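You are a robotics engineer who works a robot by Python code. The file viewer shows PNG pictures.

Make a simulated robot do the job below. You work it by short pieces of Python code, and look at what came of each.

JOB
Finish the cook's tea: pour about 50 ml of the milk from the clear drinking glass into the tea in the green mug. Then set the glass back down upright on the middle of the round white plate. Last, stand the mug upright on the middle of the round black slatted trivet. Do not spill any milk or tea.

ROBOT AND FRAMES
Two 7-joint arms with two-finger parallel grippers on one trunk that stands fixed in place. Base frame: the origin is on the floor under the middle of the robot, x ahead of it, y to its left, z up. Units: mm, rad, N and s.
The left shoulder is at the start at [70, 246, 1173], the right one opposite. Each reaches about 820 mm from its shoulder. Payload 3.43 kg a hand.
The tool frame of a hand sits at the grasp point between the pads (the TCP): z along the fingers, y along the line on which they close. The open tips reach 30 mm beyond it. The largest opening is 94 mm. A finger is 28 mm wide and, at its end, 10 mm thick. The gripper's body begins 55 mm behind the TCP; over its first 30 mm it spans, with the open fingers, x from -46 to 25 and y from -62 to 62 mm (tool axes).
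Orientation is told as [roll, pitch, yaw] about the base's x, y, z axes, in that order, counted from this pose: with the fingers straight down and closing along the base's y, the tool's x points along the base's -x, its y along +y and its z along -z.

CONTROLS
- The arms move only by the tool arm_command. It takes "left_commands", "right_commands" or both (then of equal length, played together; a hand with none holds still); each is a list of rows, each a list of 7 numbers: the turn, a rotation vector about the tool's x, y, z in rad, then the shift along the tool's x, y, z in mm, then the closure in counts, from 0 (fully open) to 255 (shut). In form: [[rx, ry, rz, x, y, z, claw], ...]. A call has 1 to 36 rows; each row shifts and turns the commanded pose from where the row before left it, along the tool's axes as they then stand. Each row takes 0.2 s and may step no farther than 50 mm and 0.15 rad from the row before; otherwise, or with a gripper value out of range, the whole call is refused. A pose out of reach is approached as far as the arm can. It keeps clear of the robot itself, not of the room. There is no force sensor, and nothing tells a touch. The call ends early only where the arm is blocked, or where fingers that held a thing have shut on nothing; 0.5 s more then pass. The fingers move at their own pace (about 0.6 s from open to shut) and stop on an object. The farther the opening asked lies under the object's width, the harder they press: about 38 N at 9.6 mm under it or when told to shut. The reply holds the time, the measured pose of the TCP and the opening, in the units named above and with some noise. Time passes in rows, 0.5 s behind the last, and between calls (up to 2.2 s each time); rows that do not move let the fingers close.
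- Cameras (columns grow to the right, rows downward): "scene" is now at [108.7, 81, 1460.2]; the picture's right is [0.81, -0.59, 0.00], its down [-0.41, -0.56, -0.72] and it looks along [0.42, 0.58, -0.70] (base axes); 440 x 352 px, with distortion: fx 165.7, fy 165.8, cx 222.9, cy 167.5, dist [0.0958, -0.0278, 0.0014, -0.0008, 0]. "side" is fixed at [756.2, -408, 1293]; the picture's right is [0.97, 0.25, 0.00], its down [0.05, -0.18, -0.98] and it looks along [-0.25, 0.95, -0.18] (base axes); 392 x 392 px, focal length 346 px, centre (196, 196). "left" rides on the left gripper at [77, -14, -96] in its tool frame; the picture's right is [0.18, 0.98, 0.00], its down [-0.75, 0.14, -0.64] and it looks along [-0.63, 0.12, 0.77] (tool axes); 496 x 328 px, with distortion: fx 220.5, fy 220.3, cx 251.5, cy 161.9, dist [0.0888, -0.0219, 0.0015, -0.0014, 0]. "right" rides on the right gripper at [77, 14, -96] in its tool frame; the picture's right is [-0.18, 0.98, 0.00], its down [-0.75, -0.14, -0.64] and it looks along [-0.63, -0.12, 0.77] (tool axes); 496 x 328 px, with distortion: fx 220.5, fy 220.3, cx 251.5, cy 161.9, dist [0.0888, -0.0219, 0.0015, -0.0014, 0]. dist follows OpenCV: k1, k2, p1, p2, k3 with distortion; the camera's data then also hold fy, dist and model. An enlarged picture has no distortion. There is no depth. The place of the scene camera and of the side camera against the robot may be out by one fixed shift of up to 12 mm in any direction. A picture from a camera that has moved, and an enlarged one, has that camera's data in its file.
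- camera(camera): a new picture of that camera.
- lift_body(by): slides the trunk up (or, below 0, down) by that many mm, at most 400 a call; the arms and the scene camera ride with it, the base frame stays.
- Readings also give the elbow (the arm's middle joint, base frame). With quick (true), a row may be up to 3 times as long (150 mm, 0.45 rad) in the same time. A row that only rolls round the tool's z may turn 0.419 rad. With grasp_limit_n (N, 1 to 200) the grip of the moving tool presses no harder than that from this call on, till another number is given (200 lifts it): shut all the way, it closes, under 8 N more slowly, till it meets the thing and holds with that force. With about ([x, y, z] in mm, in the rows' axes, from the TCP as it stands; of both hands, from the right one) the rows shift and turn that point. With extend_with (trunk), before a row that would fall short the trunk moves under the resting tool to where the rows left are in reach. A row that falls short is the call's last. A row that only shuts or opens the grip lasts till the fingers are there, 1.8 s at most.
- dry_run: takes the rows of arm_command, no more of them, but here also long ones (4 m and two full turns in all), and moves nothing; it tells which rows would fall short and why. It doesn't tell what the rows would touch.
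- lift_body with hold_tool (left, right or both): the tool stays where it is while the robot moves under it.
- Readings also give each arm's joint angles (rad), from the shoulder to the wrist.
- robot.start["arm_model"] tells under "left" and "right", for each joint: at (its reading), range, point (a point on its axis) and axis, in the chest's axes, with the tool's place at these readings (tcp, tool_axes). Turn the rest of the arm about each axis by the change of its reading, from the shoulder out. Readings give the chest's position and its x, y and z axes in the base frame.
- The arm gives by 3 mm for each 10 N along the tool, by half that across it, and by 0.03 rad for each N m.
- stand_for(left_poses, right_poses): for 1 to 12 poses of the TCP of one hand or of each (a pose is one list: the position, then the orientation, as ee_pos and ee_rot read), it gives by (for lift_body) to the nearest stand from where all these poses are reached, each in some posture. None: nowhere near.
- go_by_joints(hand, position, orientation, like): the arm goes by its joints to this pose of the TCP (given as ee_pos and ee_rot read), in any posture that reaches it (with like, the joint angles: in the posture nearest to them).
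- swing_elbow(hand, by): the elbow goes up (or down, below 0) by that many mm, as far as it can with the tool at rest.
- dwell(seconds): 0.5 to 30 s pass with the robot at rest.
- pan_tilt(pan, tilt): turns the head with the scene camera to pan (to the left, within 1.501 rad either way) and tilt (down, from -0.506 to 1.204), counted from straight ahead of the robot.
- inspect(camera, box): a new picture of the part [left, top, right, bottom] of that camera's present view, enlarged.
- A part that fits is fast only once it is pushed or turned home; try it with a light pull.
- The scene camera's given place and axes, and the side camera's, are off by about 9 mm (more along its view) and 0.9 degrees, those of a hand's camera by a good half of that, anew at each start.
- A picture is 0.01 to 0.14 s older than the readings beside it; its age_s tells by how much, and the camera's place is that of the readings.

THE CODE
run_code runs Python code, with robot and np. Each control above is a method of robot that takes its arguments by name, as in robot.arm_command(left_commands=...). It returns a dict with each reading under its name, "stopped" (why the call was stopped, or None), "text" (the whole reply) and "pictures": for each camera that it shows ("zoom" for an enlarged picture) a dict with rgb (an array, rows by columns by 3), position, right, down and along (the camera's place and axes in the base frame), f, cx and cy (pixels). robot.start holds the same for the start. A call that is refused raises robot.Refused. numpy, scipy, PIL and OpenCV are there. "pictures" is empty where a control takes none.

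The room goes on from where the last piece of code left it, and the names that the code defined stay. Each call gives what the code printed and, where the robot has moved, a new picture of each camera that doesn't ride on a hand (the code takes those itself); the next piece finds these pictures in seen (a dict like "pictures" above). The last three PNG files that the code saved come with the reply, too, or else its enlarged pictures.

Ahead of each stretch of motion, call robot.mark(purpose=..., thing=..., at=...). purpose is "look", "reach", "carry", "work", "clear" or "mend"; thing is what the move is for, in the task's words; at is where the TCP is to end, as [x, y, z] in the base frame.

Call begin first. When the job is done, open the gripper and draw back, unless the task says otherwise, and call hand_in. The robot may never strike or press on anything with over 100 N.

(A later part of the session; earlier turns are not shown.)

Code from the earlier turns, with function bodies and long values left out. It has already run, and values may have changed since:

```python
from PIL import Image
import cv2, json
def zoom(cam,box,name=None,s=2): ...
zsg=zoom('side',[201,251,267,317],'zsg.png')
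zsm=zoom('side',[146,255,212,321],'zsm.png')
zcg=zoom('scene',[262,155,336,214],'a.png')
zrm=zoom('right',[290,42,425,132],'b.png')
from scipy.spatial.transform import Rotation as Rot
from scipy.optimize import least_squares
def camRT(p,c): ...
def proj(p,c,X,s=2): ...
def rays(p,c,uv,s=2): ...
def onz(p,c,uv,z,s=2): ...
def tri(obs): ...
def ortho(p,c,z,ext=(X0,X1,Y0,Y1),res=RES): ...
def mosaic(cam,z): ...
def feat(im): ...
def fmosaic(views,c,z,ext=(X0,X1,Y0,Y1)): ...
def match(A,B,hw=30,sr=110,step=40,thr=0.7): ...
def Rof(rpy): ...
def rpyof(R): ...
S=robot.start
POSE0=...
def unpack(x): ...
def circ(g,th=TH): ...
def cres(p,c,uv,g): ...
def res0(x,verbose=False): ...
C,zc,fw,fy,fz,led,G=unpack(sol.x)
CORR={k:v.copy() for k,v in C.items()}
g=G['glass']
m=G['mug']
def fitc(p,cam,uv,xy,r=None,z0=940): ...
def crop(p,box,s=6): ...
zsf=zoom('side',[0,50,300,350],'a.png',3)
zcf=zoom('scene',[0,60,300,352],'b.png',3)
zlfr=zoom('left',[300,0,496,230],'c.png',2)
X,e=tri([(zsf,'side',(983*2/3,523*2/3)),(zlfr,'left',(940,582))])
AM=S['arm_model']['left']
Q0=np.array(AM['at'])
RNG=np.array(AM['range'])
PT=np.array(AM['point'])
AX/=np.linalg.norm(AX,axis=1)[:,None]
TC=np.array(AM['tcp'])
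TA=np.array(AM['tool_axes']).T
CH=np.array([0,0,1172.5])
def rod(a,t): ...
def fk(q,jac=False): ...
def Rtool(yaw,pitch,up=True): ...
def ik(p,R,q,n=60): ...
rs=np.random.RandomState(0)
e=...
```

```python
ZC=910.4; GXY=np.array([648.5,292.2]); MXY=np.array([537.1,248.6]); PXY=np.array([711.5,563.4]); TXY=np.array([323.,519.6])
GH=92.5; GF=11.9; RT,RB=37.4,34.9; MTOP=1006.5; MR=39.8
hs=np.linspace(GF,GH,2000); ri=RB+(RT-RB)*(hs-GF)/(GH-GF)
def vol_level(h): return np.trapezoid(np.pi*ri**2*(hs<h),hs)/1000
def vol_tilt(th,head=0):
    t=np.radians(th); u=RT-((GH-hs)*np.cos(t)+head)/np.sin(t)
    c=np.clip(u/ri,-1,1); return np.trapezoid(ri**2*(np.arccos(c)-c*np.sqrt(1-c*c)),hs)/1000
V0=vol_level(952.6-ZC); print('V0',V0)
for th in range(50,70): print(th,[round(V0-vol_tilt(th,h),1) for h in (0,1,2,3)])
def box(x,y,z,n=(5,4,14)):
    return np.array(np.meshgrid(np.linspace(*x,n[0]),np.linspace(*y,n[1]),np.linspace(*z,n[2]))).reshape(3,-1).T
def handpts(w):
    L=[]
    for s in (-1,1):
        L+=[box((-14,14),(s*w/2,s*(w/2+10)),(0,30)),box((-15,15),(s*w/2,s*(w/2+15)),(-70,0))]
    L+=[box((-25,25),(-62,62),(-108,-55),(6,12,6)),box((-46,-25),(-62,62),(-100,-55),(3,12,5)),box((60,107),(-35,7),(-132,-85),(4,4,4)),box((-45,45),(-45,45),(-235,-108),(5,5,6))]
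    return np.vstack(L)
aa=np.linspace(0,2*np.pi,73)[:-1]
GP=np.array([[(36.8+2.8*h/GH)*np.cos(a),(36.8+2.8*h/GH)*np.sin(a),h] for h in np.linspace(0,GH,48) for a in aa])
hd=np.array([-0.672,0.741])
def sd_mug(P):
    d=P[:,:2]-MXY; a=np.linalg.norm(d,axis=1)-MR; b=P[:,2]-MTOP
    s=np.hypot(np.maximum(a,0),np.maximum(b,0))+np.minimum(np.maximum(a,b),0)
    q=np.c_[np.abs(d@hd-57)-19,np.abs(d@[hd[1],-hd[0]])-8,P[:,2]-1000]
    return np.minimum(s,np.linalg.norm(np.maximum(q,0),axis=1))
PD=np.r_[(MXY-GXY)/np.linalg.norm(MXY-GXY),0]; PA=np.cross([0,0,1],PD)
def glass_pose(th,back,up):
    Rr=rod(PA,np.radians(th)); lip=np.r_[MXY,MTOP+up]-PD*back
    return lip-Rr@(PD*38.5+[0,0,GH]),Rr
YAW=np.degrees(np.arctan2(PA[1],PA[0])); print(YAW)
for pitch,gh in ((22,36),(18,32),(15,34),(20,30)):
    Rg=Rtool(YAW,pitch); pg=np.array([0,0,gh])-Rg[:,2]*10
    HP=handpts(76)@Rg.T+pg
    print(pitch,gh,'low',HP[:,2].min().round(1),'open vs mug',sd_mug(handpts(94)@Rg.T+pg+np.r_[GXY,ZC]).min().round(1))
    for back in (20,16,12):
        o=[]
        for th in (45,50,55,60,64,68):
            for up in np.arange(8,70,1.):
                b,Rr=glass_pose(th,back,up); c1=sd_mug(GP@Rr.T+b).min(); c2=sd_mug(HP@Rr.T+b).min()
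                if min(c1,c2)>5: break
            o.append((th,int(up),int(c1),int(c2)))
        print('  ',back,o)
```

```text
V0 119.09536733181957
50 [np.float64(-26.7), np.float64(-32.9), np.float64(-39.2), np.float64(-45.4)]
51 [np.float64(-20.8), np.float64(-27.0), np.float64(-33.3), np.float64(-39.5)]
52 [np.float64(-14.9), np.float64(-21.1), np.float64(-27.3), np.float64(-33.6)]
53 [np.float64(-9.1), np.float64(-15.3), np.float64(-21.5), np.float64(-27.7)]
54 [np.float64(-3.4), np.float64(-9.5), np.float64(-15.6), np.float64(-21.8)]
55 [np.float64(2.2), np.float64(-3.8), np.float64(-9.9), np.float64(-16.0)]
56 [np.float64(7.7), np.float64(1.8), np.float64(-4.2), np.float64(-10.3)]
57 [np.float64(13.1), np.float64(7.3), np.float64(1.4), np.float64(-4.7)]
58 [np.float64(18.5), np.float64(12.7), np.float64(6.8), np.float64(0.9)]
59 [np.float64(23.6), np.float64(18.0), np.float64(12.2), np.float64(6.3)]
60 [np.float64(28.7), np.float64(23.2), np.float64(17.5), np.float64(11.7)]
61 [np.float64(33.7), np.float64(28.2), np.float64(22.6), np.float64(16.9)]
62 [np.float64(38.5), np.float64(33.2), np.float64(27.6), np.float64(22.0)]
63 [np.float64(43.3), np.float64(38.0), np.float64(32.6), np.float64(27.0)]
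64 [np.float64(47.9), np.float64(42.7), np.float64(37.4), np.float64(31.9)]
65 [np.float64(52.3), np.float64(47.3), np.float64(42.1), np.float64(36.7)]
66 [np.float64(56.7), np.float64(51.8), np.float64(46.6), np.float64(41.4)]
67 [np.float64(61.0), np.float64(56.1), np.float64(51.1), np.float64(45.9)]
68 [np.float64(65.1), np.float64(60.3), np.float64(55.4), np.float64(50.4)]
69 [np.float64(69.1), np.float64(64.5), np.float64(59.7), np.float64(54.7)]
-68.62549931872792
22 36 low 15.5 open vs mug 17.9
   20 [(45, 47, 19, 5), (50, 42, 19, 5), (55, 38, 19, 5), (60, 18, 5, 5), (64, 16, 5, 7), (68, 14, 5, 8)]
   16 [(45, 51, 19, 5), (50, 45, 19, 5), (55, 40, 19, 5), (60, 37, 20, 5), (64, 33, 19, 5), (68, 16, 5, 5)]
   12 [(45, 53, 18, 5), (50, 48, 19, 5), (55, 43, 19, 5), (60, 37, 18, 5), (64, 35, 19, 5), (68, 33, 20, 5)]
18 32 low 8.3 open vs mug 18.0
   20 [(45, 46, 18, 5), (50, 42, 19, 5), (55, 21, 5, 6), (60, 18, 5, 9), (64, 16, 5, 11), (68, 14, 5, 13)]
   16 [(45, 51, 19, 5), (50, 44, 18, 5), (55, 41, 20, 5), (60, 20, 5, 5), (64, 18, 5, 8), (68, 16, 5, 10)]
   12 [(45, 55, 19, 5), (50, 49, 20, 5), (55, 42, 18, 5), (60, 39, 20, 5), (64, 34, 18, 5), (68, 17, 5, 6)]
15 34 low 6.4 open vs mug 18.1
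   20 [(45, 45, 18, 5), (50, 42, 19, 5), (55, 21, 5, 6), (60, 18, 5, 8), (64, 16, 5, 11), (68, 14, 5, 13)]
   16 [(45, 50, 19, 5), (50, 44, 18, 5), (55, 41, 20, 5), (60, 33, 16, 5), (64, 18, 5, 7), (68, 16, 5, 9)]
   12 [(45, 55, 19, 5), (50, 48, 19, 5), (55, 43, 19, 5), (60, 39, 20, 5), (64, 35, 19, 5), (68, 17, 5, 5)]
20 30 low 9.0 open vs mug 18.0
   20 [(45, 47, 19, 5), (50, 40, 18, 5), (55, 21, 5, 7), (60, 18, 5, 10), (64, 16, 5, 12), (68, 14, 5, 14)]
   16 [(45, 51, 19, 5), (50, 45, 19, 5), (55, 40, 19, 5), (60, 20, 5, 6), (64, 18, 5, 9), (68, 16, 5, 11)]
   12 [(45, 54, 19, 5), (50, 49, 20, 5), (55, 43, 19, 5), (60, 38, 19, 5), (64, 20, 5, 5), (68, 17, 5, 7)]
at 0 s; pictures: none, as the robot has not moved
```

```python
CMD=[POSE0['left'][0].copy(),Rof([0,0,0])]
def mj(t): t=np.clip(t,0,1); return t**3*(10-15*t+6*t*t)
def ss(t): t=np.clip(t,0,1); return t*t*(3-2*t)
def slerp(Ra,Rb,s): return Ra@Rot.from_rotvec(s*Rot.from_matrix(Ra.T@Rb).as_rotvec()).as_matrix()
def bez(P,s):
    P=[np.array(p,float) for p in P]
    while len(P)>1: P=[a*(1-s)+b*s for a,b in zip(P,P[1:])]
    return P[0]
def rows_of(path,start=None):
    p,R=start or CMD; out=[]
    for pn,Rn,c in path:
        out.append([*map(float,Rot.from_matrix(R.T@Rn).as_rotvec()),*map(float,R.T@(pn-p)),int(c)]); p,R=pn,Rn
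    return out
def stat(rows):
    a=np.array(rows); print(len(a),'rows; max turn',np.linalg.norm(a[:,:3],axis=1).max().round(3),'max step',np.linalg.norm(a[:,3:6],axis=1).max().round(1))
def go(path,**kw):
    global LAST
    rows=rows_of(path); stat(rows); LAST=robot.arm_command(left_commands=rows,**kw)
    print(LAST['text'])
    if LAST['stopped']: print('STOPPED',LAST['stopped']); CMD[:]=[np.array(LAST['left_ee_pos']),Rof(LAST['left_ee_rot'])]
    else: CMD[:]=[path[-1][0].copy(),path[-1][1].copy()]
    print('err',np.array(LAST['left_ee_pos'])-path[-1][0],np.degrees(Rot.from_matrix(Rof(LAST['left_ee_rot'])@path[-1][1].T).as_rotvec()))
    return LAST
PITCH,GRH=22,33
RG=Rtool(YAW,PITCH); PGL=np.array([0,0,GRH])-RG[:,2]*10; PG=PGL+np.r_[GXY,ZC]; PRE=PG-RG[:,2]*75
N=22
reach=[(bez([CMD[0],CMD[0]+[90,0,-90],PRE-RG[:,2]*45+[-10,0,45],PRE],ss(k/N)),slerp(CMD[1],RG,ss(k/N)),0) for k in range(1,N+1)]
stat(rows_of(reach))
q=Q0.copy()
for p,R,c in reach:
    q,e,P=ik(p,R,q); print(p.round(),q.round(2),P[3].round(),P[5].round(),round(e,4))
b,Rr=glass_pose(66,16,19)
extra=[(PG,RG,0),(PG+[0,0,30],RG,0),(b+Rr@PGL,Rr@RG,0),(PG+[0,0,45],RG,0)]
for yw in (-35,0):
    Rz=rod([0,0,1],np.radians(yw-YAW)); f=(yw-YAW)/(0-YAW)
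    extra.append((np.r_[GXY+(PXY-GXY)*f,965]+Rz@PGL,Rz@RG,0))
extra.append((np.r_[PXY,916.6]+Rz@PGL,Rz@RG,0))
for p,R,c in extra:
    q,e,P=ik(p,R,q); print(p.round(),q.round(2),P[3].round(),P[5].round(),round(e,4))
print(robot.dry_run(left_commands=rows_of(reach+extra))['text'])
```

```text
22 rows; max turn 0.147 max step 31.3
[ 389.  441. 1291.] [ 2.95 -0.18 -0.79  1.56  0.89 -1.92 -0.14] [ 145.  214. 1452.] [ 389.  443. 1481.] 0.0001
[ 393.  441. 1286.] [ 2.93 -0.17 -0.79  1.55  0.91 -1.94 -0.1 ] [ 151.  219. 1451.] [ 397.  446. 1476.] 0.0
[ 401.  441. 1279.] [ 2.9  -0.14 -0.79  1.52  0.94 -1.97 -0.03] [ 161.  226. 1448.] [ 408.  452. 1468.] 0.0
[ 411.  441. 1268.] [ 2.85 -0.11 -0.78  1.49  0.98 -2.    0.05] [ 173.  236. 1445.] [ 422.  460. 1456.] 0.0
[ 424.  440. 1254.] [ 2.8  -0.06 -0.76  1.44  1.02 -2.04  0.16] [ 187.  248. 1439.] [ 440.  470. 1441.] 0.0
[ 438.  438. 1237.] [ 2.74 -0.01 -0.74  1.39  1.08 -2.08  0.28] [ 203.  262. 1431.] [ 458.  480. 1421.] 0.0
[ 455.  436. 1218.] [ 2.67  0.04 -0.71  1.34  1.14 -2.12  0.42] [ 220.  278. 1420.] [ 478.  492. 1398.] 0.0
[ 472.  432. 1196.] [ 2.6   0.11 -0.68  1.28  1.21 -2.15  0.56] [ 236.  296. 1406.] [ 498.  503. 1370.] 0.0
[ 491.  428. 1173.] [ 2.53  0.17 -0.63  1.21  1.27 -2.17  0.7 ] [ 252.  313. 1389.] [ 516.  515. 1340.] 0.0
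[ 509.  424. 1148.] [ 2.45  0.24 -0.58  1.15  1.34 -2.18  0.84] [ 267.  330. 1370.] [ 533.  525. 1307.] 0.0
[ 528.  418. 1123.] [ 2.36  0.3  -0.53  1.08  1.4  -2.17  0.97] [ 280.  345. 1349.] [ 547.  534. 1273.] 0.0
[ 545.  412. 1099.] [ 2.28  0.35 -0.47  1.02  1.46 -2.16  1.08] [ 290.  357. 1326.] [ 558.  541. 1238.] 0.0
[ 561.  406. 1076.] [ 2.2   0.39 -0.42  0.97  1.51 -2.13  1.18] [ 299.  367. 1305.] [ 565.  545. 1204.] 0.0
[ 575.  399. 1054.] [ 2.12  0.42 -0.37  0.93  1.56 -2.09  1.26] [ 306.  374. 1285.] [ 570.  548. 1172.] 0.0
[ 587.  393. 1035.] [ 2.06  0.44 -0.33  0.91  1.61 -2.04  1.32] [ 311.  378. 1268.] [ 572.  548. 1143.] 0.0
[ 597.  386. 1018.] [ 2.01  0.45 -0.3   0.91  1.65 -1.98  1.36] [ 314.  381. 1255.] [ 571.  547. 1117.] 0.0
[ 605.  381. 1005.] [ 1.97  0.46 -0.28  0.91  1.69 -1.93  1.39] [ 316.  382. 1246.] [ 569.  544. 1095.] 0.0
[611. 376. 994.] [ 1.95  0.47 -0.26  0.93  1.72 -1.88  1.41] [ 318.  383. 1240.] [ 566.  540. 1077.] 0.0
[615. 371. 985.] [ 1.94  0.47 -0.25  0.96  1.75 -1.84  1.42] [ 319.  383. 1237.] [ 562.  536. 1064.] 0.0
[618. 368. 980.] [ 1.93  0.47 -0.24  0.98  1.77 -1.8   1.42] [ 319.  383. 1235.] [ 559.  533. 1054.] 0.0
[619. 366. 976.] [ 1.93  0.47 -0.23  1.    1.78 -1.78  1.42] [ 319.  383. 1235.] [ 556.  530. 1048.] 0.0
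[620. 366. 975.] [ 1.93  0.47 -0.23  1.    1.79 -1.77  1.42] [ 319.  383. 1234.] [ 556.  530. 1046.] 0.0
[645. 301. 947.] [ 1.85  0.35 -0.18  1.    1.83 -1.65  1.35] [ 338.  350. 1219.] [ 581.  465. 1018.] 0.0
[645. 301. 977.] [ 1.94  0.34 -0.2   1.05  1.81 -1.65  1.38] [ 333.  349. 1243.] [ 581.  465. 1048.] 0.0
[ 611.  287. 1038.] [ 2.28  0.31 -0.27  1.66  2.2  -1.52 -0.15] [ 295.  342. 1330.] [ 486.  428. 1067.] 0.0
[645. 301. 992.] [ 1.99  0.37 -0.17  1.08  1.74 -1.62  1.39] [ 327.  355. 1254.] [ 581.  465. 1063.] 0.0
[ 672.  430. 1002.] [ 2.1   0.47 -0.3   1.21  1.91 -1.23  1.26] [ 304.  385. 1276.] [ 527.  531. 1073.] 0.0
[ 702.  563. 1002.] [ 2.03  0.49 -0.35  1.09  2.18 -0.75  1.14] [ 306.  392. 1260.] [ 526.  563. 1073.] 0.0
[702. 563. 953.] [ 1.89  0.52 -0.29  1.01  2.25 -0.77  1.07] [ 313.  397. 1224.] [ 526.  563. 1025.] 0.0
every row is in reach
at 0 s; pictures: scene, side
```

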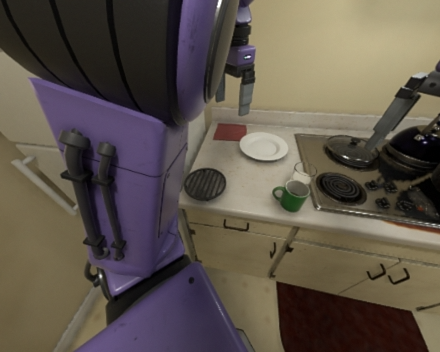

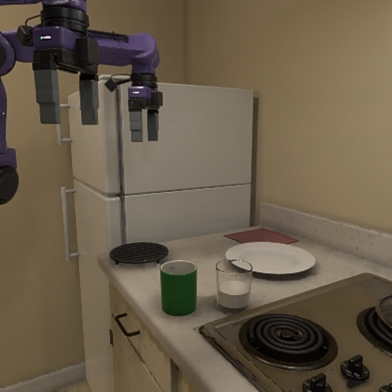

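```python
TEABOX=[305,58,390,114]
tea0=zoom('right',TEABOX,'a.png')
teac0=zoom('scene',[262,155,336,214])
robot.mark(purpose='reach',thing='clear drinking glass',at=[float(v) for v in PG])
go(reach)
l1=robot.camera(camera='left')['pictures']['left']
def overlay(p,cam,curves,name,s=2):
    h,w=p['rgb'].shape[:2]; im=cv2.resize(p['rgb'],(w*s,h*s),interpolation=cv2.INTER_CUBIC)
    for X in curves:
        for u,v in proj(p,CORR[cam],X,s):
            if 0<=u<w*s and 0<=v<h*s: cv2.circle(im,(int(u),int(v)),1,(255,0,0),-1)
    Image.fromarray(im).save(name)
gl=[circ([*GXY,ZC+GH-0.8,39.6],aa),circ([*GXY,ZC+1,36.5],aa),circ([*MXY,1005,39.7],aa)]
overlay(l1,'left',gl,'b.png')
zz=zoom('side',[120,180,290,350],'c.png')
```

```text
22 rows; max turn 0.147 max step 31.3
clock: 4.9
left_ee_pos: [619.2, 366.3, 974.1]
left_ee_rot: [0.0, 1.182, 1.945]
left_width: 94.0
left_joint angles: [1.927, 0.482, -0.208, 0.997, 1.749, -1.756, 1.419]
left_elbow: [318.7, 385.7, 1235.9]
right_ee_pos: [415.2, 83.4, 1329.3]
right_ee_rot: [0.001, 0.002, -0.001]
right_width: 94.1
right_joint angles: [2.525, -0.14, 1.264, 0.888, 1.681, 2.374, -3.004]
right_elbow: [241.4, -178.7, 1396.9]
left joints allow a turn about the tool's z of: [4.538, -1.571]
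trunk travel left (down, up): [-753.0, 87.0]
chest position: [-1.4, 0.4, 1172.7]
chest axes: [[1.0, 0.0, -0.0001], [0.0, 1.0, -0.0002], [0.0001, 0.0002, 1.0]]
head pan, tilt: [0.944, 0.771]
err [-0.576  0.71  -1.142] [0.257 0.101 0.066]
at 5 s; pictures: scene, side, a.png, b.png, c.png
```

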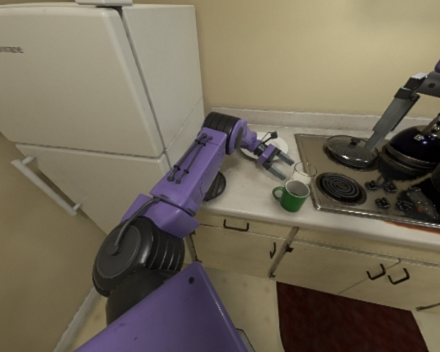

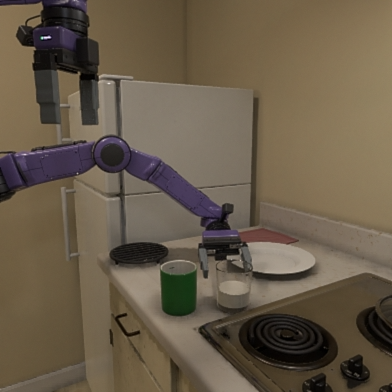

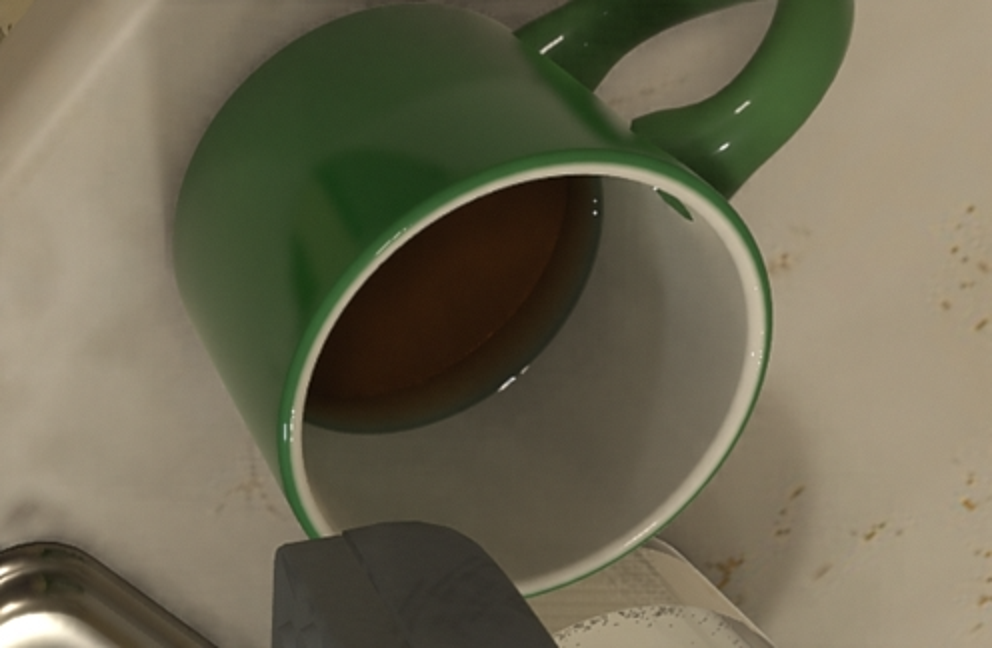

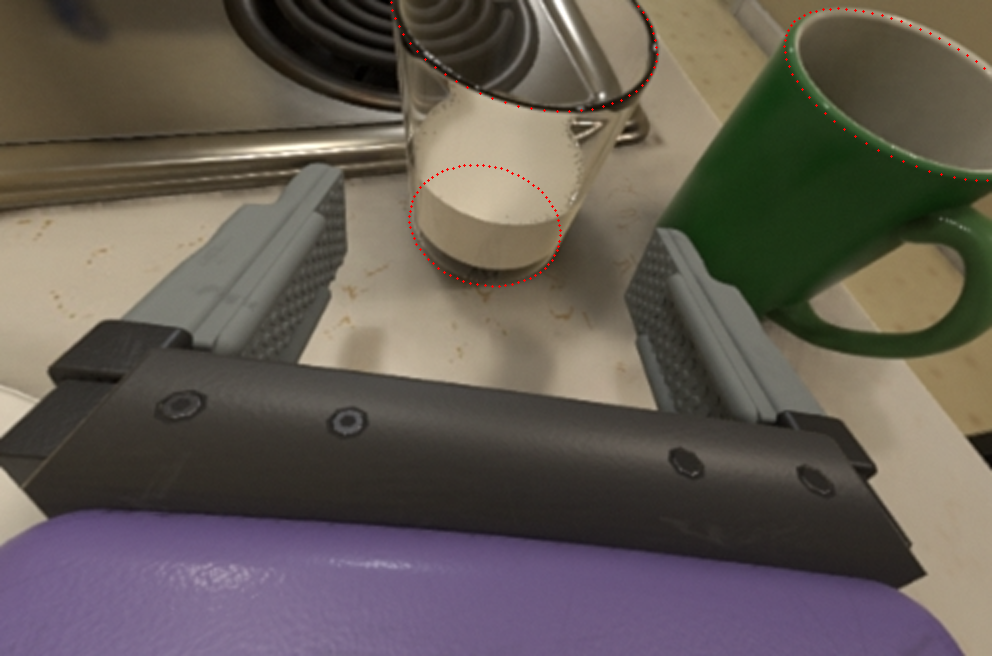

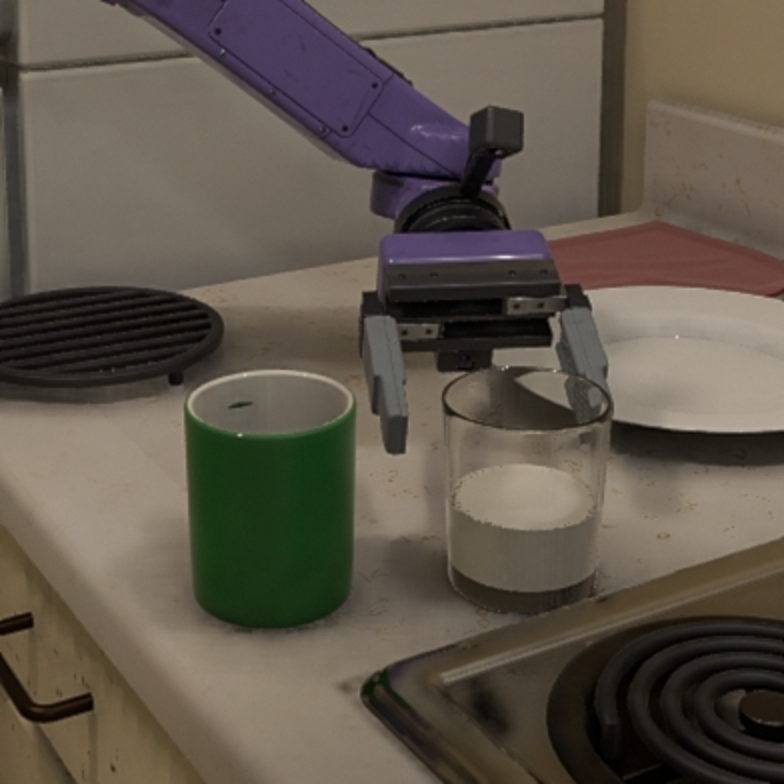

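```python
OFF=np.array([0.4,-0.5,1.0])
p0=CMD[0].copy()
path=[(p0+(PG+OFF-p0)*ss(k/6),RG,0) for k in range(1,7)]+[(PG+OFF,RG,255)]
go(path,grasp_limit_n=25)
l2=robot.camera(camera='left')['pictures']['left']; overlay(l2,'left',gl,'a.png')
z=zoom('side',[185,235,280,330]); overlay(z,'side',gl,'b.png')
z=zoom('scene',[255,135,336,214]); overlay(z,'scene',gl,'c.png')
```

```text
7 rows; max turn 0.0 max step 18.1
clock: 7.4
left_ee_pos: [644.9, 301.6, 948.9]
left_ee_rot: [0.005, 1.185, 1.948]
left_width: 77.9
left_joint angles: [1.859, 0.358, -0.162, 0.997, 1.799, -1.634, 1.358]
left_elbow: [337.7, 349.9, 1223.4]
right_ee_pos: [415.1, 83.3, 1329.4]
right_ee_rot: [0.001, 0.002, -0.001]
right_width: 94.1
right_joint angles: [2.527, -0.143, 1.262, 0.881, 1.681, 2.381, -3.011]
right_elbow: [238.8, -175.1, 1399.2]
left joints allow a turn about the tool's z of: [4.538, -1.571]
trunk travel left (down, up): [-753.0, 87.0]
chest position: [0.3, 0.7, 1171.0]
chest axes: [[1.0, 0.0, 0.0], [0.0, 1.0, -0.0001], [0.0, 0.0001, 1.0]]
head pan, tilt: [0.944, 0.771]
err [-0.621  1.266  0.754] [ 0.058  0.138 -0.028]
at 7 s; pictures: scene, side, a.png, b.png, c.png
```

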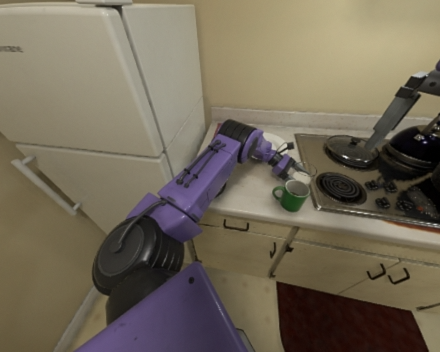

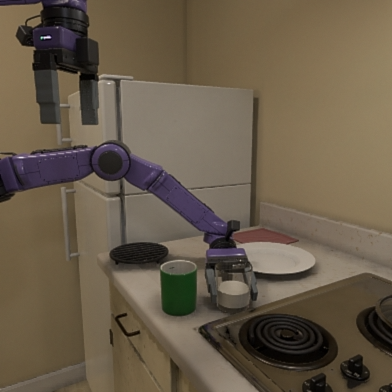

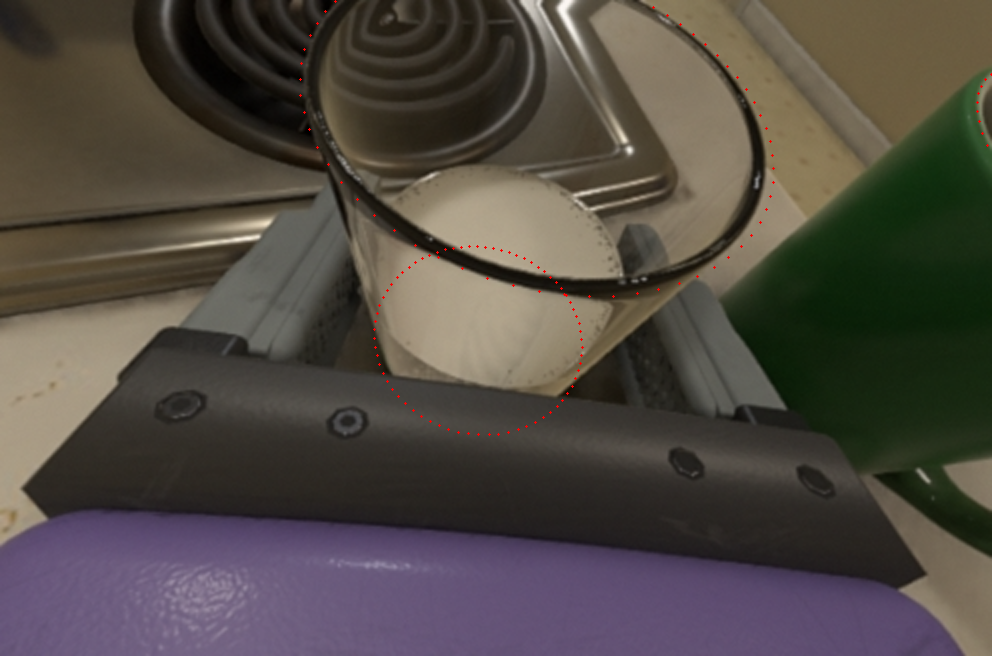

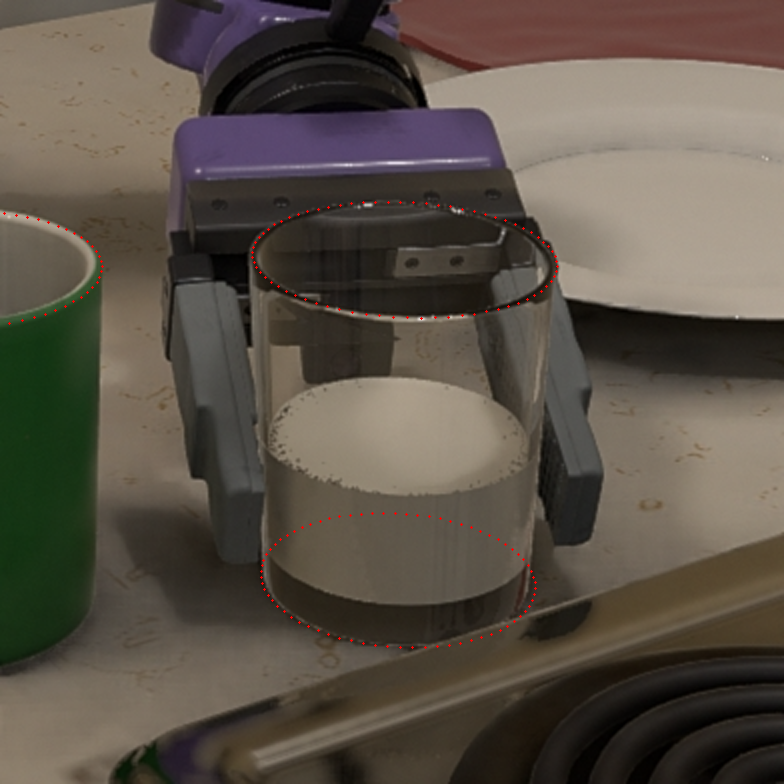

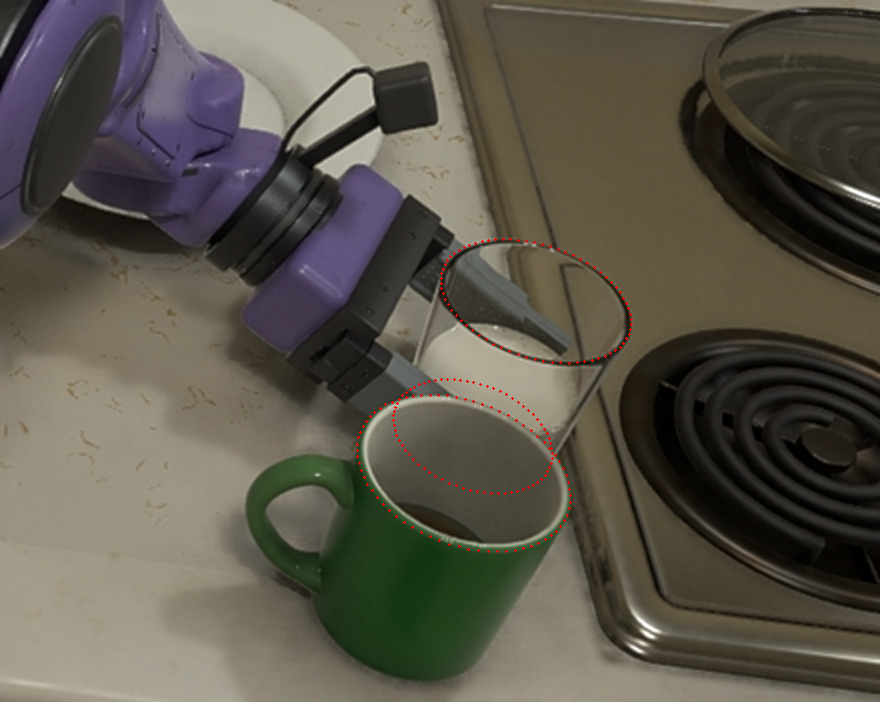

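```python
r=robot.camera(camera='left'); print({k:v for k,v in r.items() if k!='pictures'})
z=zoom('side',[201,251,267,317],'a.png',3)
z=zoom('left',[120,80,250,195],'b.png')
z=zoom('left',[260,105,400,215],'c.png')
```

```text
{'stopped': None, 'text': 'taken', 'taken': ''}
at 7 s; pictures: a.png, b.png, c.png
```

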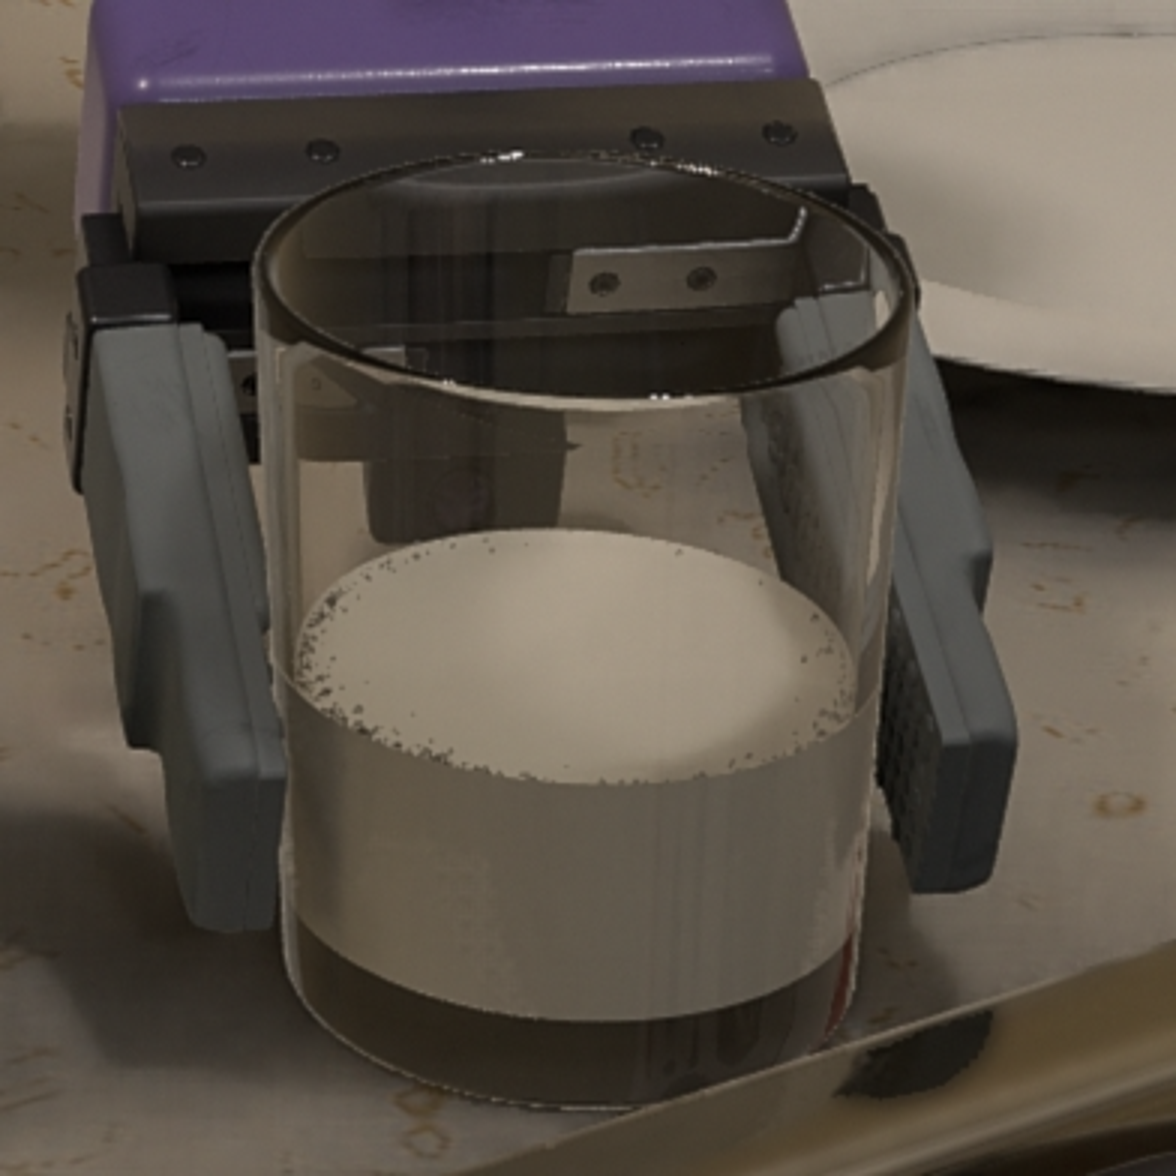

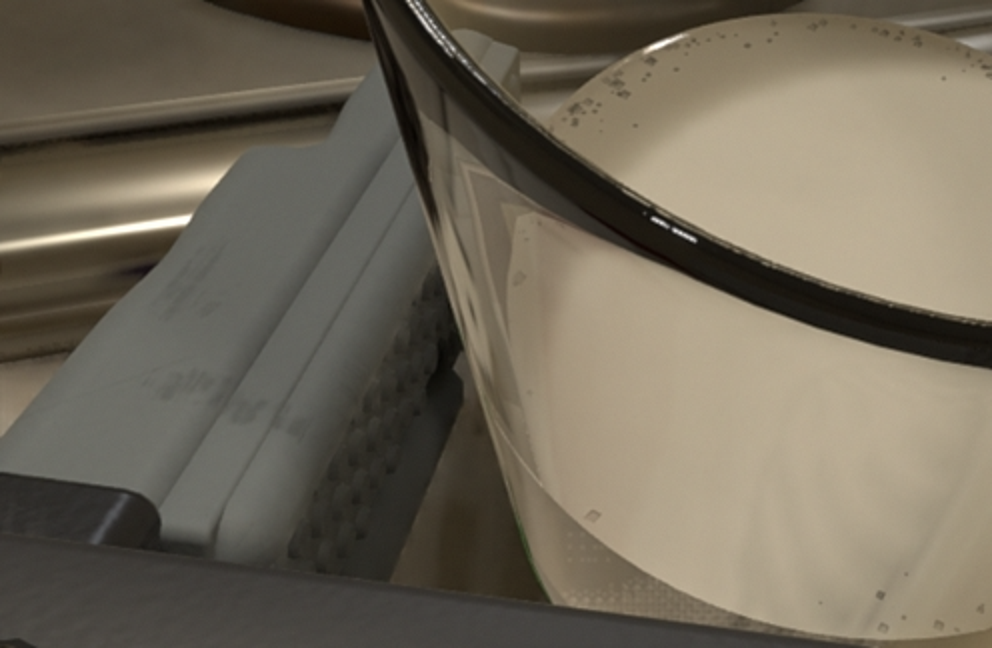

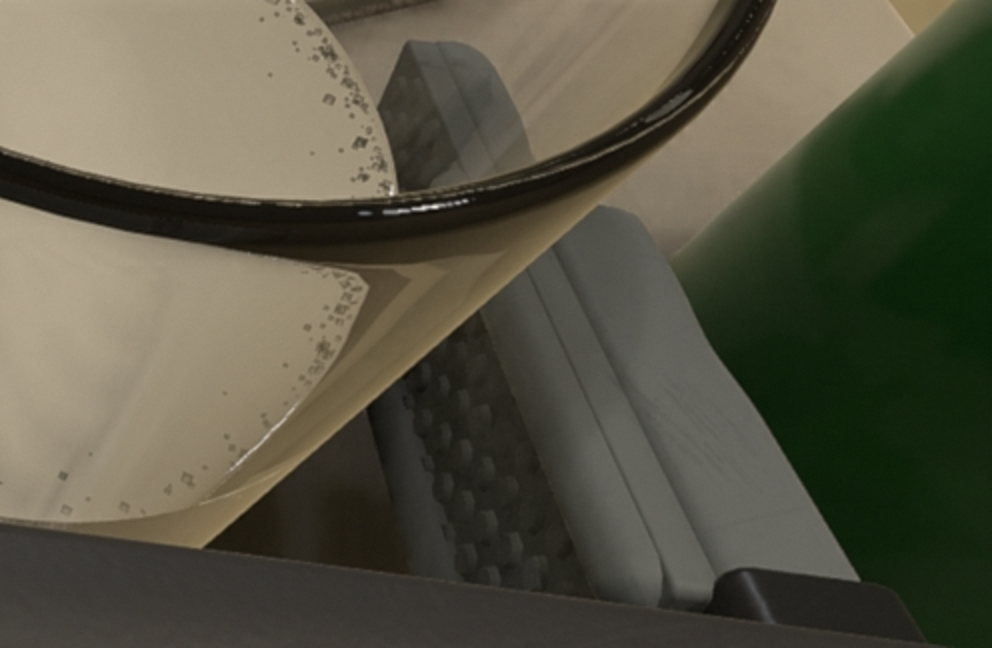

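```python
pm=np.array(LAST['left_ee_pos']); Rm=Rof(LAST['left_ee_rot'])
PGM=pm-np.r_[GXY,ZC]; print(PGM,PGL)
HP=handpts(79)@RG.T+PGM
def tcp_of(b,Rr): return b+Rr@PGM+OFF+[0,0,0.5],Rr@RG,255
def check(poses):
    for b,Rr in poses:
        g_=GP@Rr.T+b; h_=HP@Rr.T+b; lip=b+Rr@(PD*38.5+[0,0,GH])
        print('tilt %.1f back %.1f up %.1f | glass-mug %.1f hand-mug %.1f | low glass %.1f hand %.1f'%(np.degrees(np.arccos(np.clip(Rr[2,2],-1,1))),(np.r_[MXY,0]-lip)@PD,lip[2]-MTOP,sd_mug(g_).min(),sd_mug(h_).min(),g_[:,2].min()-ZC,h_[:,2].min()-ZC))
def pour_pose(th): return glass_pose(th,np.interp(th,[45,50,55,60,65,70],[34,27.5,22.5,19.5,17.5,16.5]),np.interp(th,[45,50,55,60,65,70],[19,21,22,21,20,18]))
cg=np.array([0,0,GRH]); b1,R1=pour_pose(46); c0=np.r_[GXY,ZC]+cg; c1=b1+R1@cg
N=14; lift=[]
for k in range(1,N+1):
    t=k/N; th=46*ss((t-0.12)/0.88); Rr=rod(PA,np.radians(th))
    c=c0+(c1-c0)*[ss((t-0.3)/0.7),ss((t-0.3)/0.7),ss(t)]
    lift.append((c-Rr@cg,Rr))
check(lift); print(); check([pour_pose(t) for t in (48,50,53,55,57,60,63,65,68)])
```

```text
[-3.6  9.4 38.5] [-3.379  8.634 36.746]
tilt 0.0 back 81.1 up -2.6 | glass-mug 40.2 hand-mug 25.6 | low glass 1.0 hand 15.3
tilt 0.1 back 81.0 up 0.2 | glass-mug 40.2 hand-mug 25.5 | low glass 3.8 hand 18.0
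tilt 1.5 back 79.6 up 3.5 | glass-mug 38.9 hand-mug 25.1 | low glass 7.2 hand 21.1
tilt 4.3 back 76.8 up 7.0 | glass-mug 36.5 hand-mug 24.3 | low glass 11.0 hand 24.3
tilt 8.2 back 72.7 up 10.4 | glass-mug 33.1 hand-mug 23.0 | low glass 15.2 hand 27.5
tilt 13.0 back 67.2 up 13.3 | glass-mug 28.8 hand-mug 21.0 | low glass 19.7 hand 30.0
tilt 18.3 back 60.9 up 15.7 | glass-mug 24.2 hand-mug 18.7 | low glass 24.5 hand 32.3
tilt 23.9 back 54.5 up 17.5 | glass-mug 19.7 hand-mug 16.4 | low glass 29.7 hand 34.5
tilt 29.4 back 48.4 up 18.6 | glass-mug 15.9 hand-mug 14.3 | low glass 35.0 hand 37.0
tilt 34.6 back 43.1 up 19.2 | glass-mug 13.0 hand-mug 12.7 | low glass 40.2 hand 39.4
tilt 39.1 back 38.7 up 19.5 | glass-mug 10.8 hand-mug 11.4 | low glass 44.9 hand 41.8
tilt 42.8 back 35.5 up 19.5 | glass-mug 9.5 hand-mug 10.6 | low glass 48.8 hand 43.9
tilt 45.1 back 33.4 up 19.4 | glass-mug 8.7 hand-mug 10.1 | low glass 51.5 hand 45.3
tilt 46.0 back 32.7 up 19.4 | glass-mug 8.5 hand-mug 9.9 | low glass 52.5 hand 45.8

tilt 48.0 back 30.1 up 20.2 | glass-mug 8.1 hand-mug 8.6 | low glass 55.7 hand 48.0
tilt 50.0 back 27.5 up 21.0 | glass-mug 7.8 hand-mug 7.3 | low glass 59.0 hand 50.3
tilt 53.0 back 24.5 up 21.6 | glass-mug 7.7 hand-mug 6.2 | low glass 63.4 hand 53.2
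tilt 55.0 back 22.5 up 22.0 | glass-mug 7.9 hand-mug 5.5 | low glass 66.4 hand 55.3
tilt 57.0 back 21.3 up 21.6 | glass-mug 7.8 hand-mug 5.4 | low glass 68.8 hand 56.6
tilt 60.0 back 19.5 up 21.0 | glass-mug 7.8 hand-mug 5.3 | low glass 72.3 hand 58.8
tilt 63.0 back 18.3 up 20.4 | glass-mug 8.2 hand-mug 5.7 | low glass 76.0 hand 61.1
tilt 65.0 back 17.5 up 20.0 | glass-mug 8.5 hand-mug 6.0 | low glass 78.6 hand 62.7
tilt 68.0 back 16.9 up 18.8 | glass-mug 8.6 hand-mug 6.9 | low glass 81.8 hand 64.7
at 7 s; pictures: none, as the robot has not moved
```

```python
path=[tcp_of(*x) for x in lift]
robot.mark(purpose='carry',thing='clear drinking glass to the green mug',at=[float(v) for v in path[-1][0]])
go(path)
def glass_now():
    p=np.array(LAST['left_ee_pos']); Rr=Rof(LAST['left_ee_rot'])@Rm.T; return p-Rr@PGM,Rr
def gcurves():
    b,Rr=glass_now(); return [circ([0,0,GH-0.8,39.6],aa)@Rr.T+b,circ([0,0,1,36.5],aa)@Rr.T+b,circ([*MXY,1005,39.7],aa)]
check([glass_now()])
l3=robot.camera(camera='left')['pictures']['left']; overlay(l3,'left',gcurves(),'a.png')
zs46=zoom('side',[155,200,260,305]); overlay(zs46,'side',gcurves(),'b.png',3)
z=zoom('right',[290,42,425,132]); overlay(z,'right',gcurves(),'c.png')
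```

```text
14 rows; max turn 0.097 max step 7.7
clock: 11.0
left_ee_pos: [626.9, 294.1, 1016.8]
left_ee_rot: [-1.225, 0.699, 0.885]
left_width: 77.8
left_joint angles: [2.208, 0.288, -0.281, 1.52, 2.08, -1.487, 0.278]
left_elbow: [305.8, 334.4, 1310.9]
right_ee_pos: [416.0, 82.1, 1329.3]
right_ee_rot: [0.001, 0.002, -0.001]
right_width: 94.1
right_joint angles: [2.525, -0.141, 1.262, 0.885, 1.681, 2.377, -3.007]
right_elbow: [241.1, -177.8, 1399.8]
left joints allow a turn about the tool's z of: [3.665, -2.793]
trunk travel left (down, up): [-753.0, 87.0]
chest position: [0.4, 0.5, 1173.2]
chest axes: [[1.0, 0.0, -0.0007], [0.0, 1.0, -0.0005], [0.0007, 0.0005, 1.0]]
head pan, tilt: [0.944, 0.771]
err [ 1.493  0.786 -0.836] [-0.    -0.074  0.059]
tilt 46.2 back 34.5 up 19.9 | glass-mug 10.1 hand-mug 11.7 | low glass 53.2 hand 46.3
at 11 s; pictures: scene, side, a.png, b.png, c.png
```

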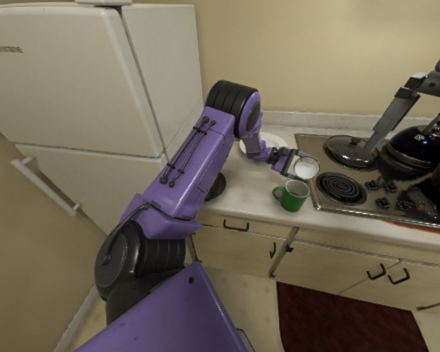

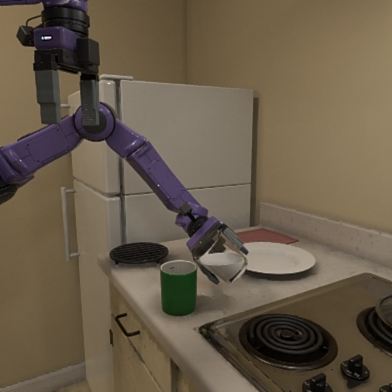

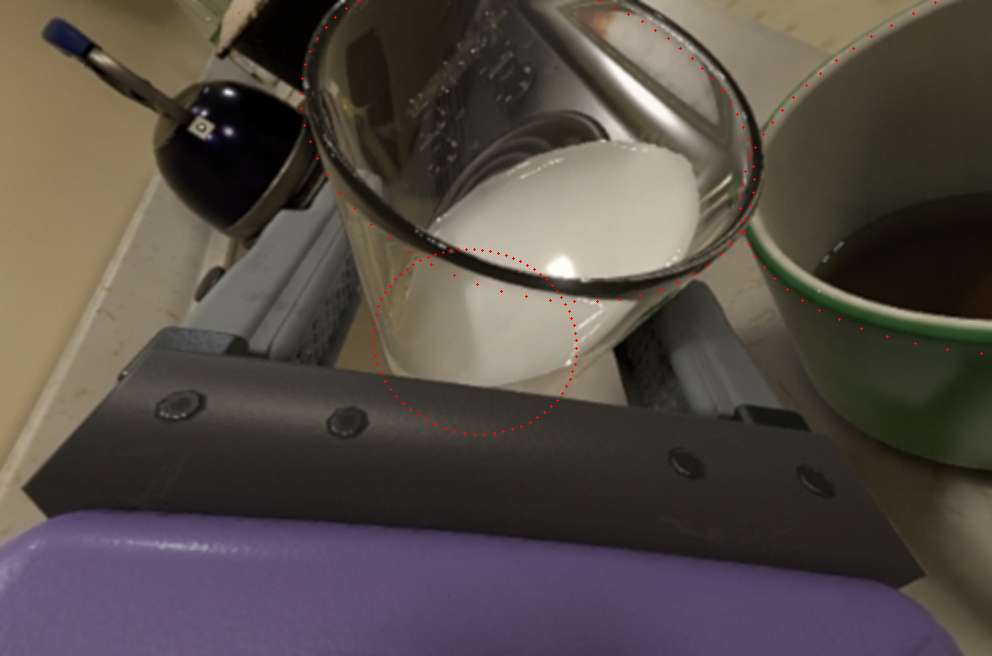

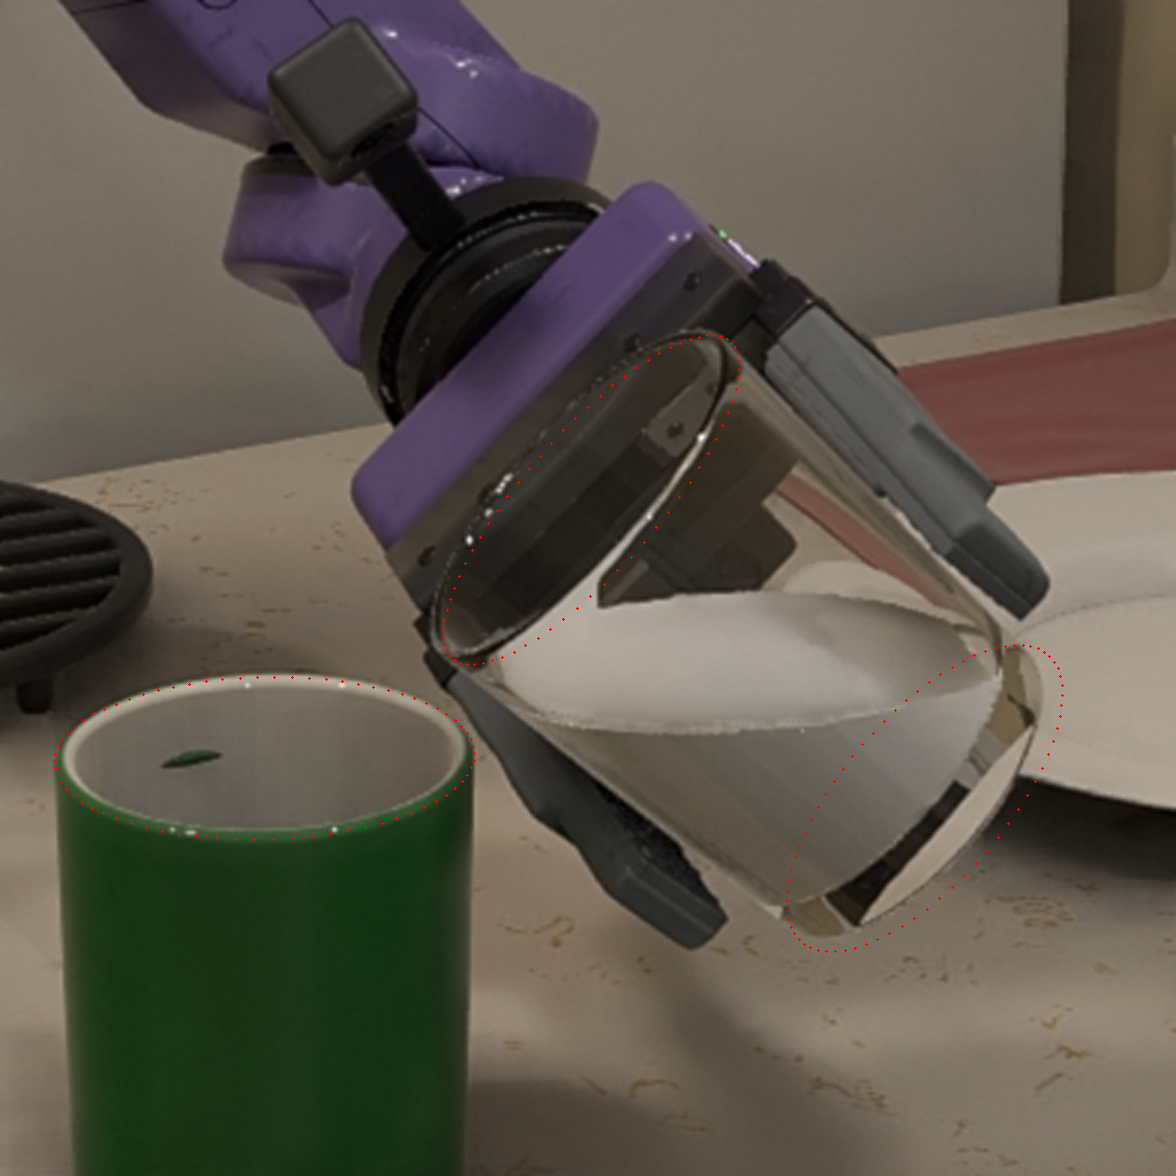

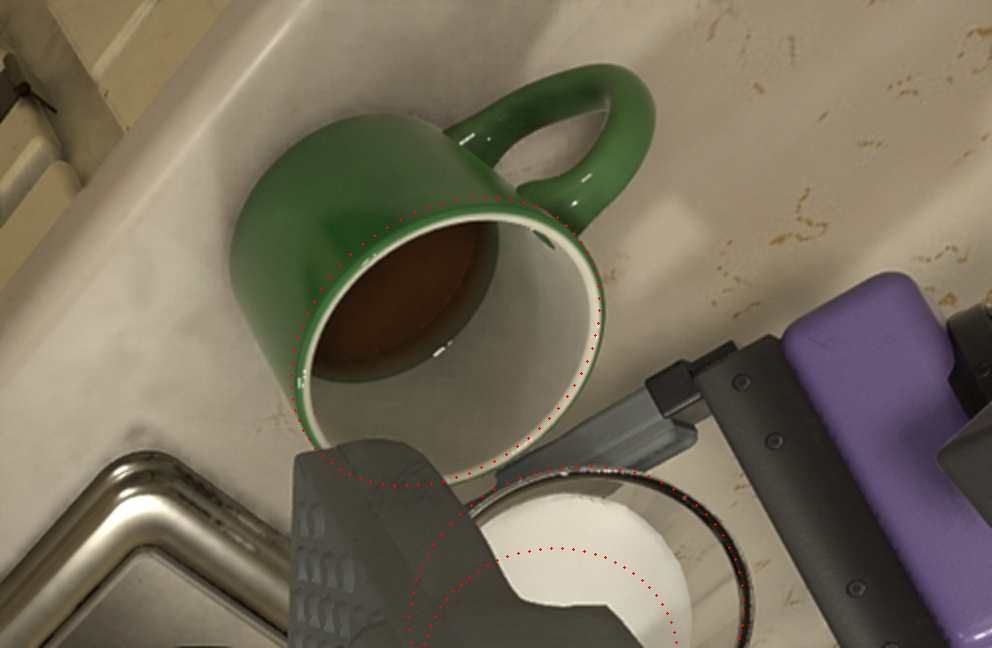

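```python
zt=zoom('side',[188,224,254,290])
Image.fromarray(np.clip(zt['rgb'].astype(float)*1.3,0,255).astype('u1')).resize((1176,1176),Image.BICUBIC).save('a.png')
overlay(zt,'side',gcurves(),'b.png',3)
ztc=zoom('scene',[265,140,339,199]); overlay(ztc,'scene',gcurves(),'c.png',3)
```

```text
at 11 s; pictures: a.png, b.png, c.png
```

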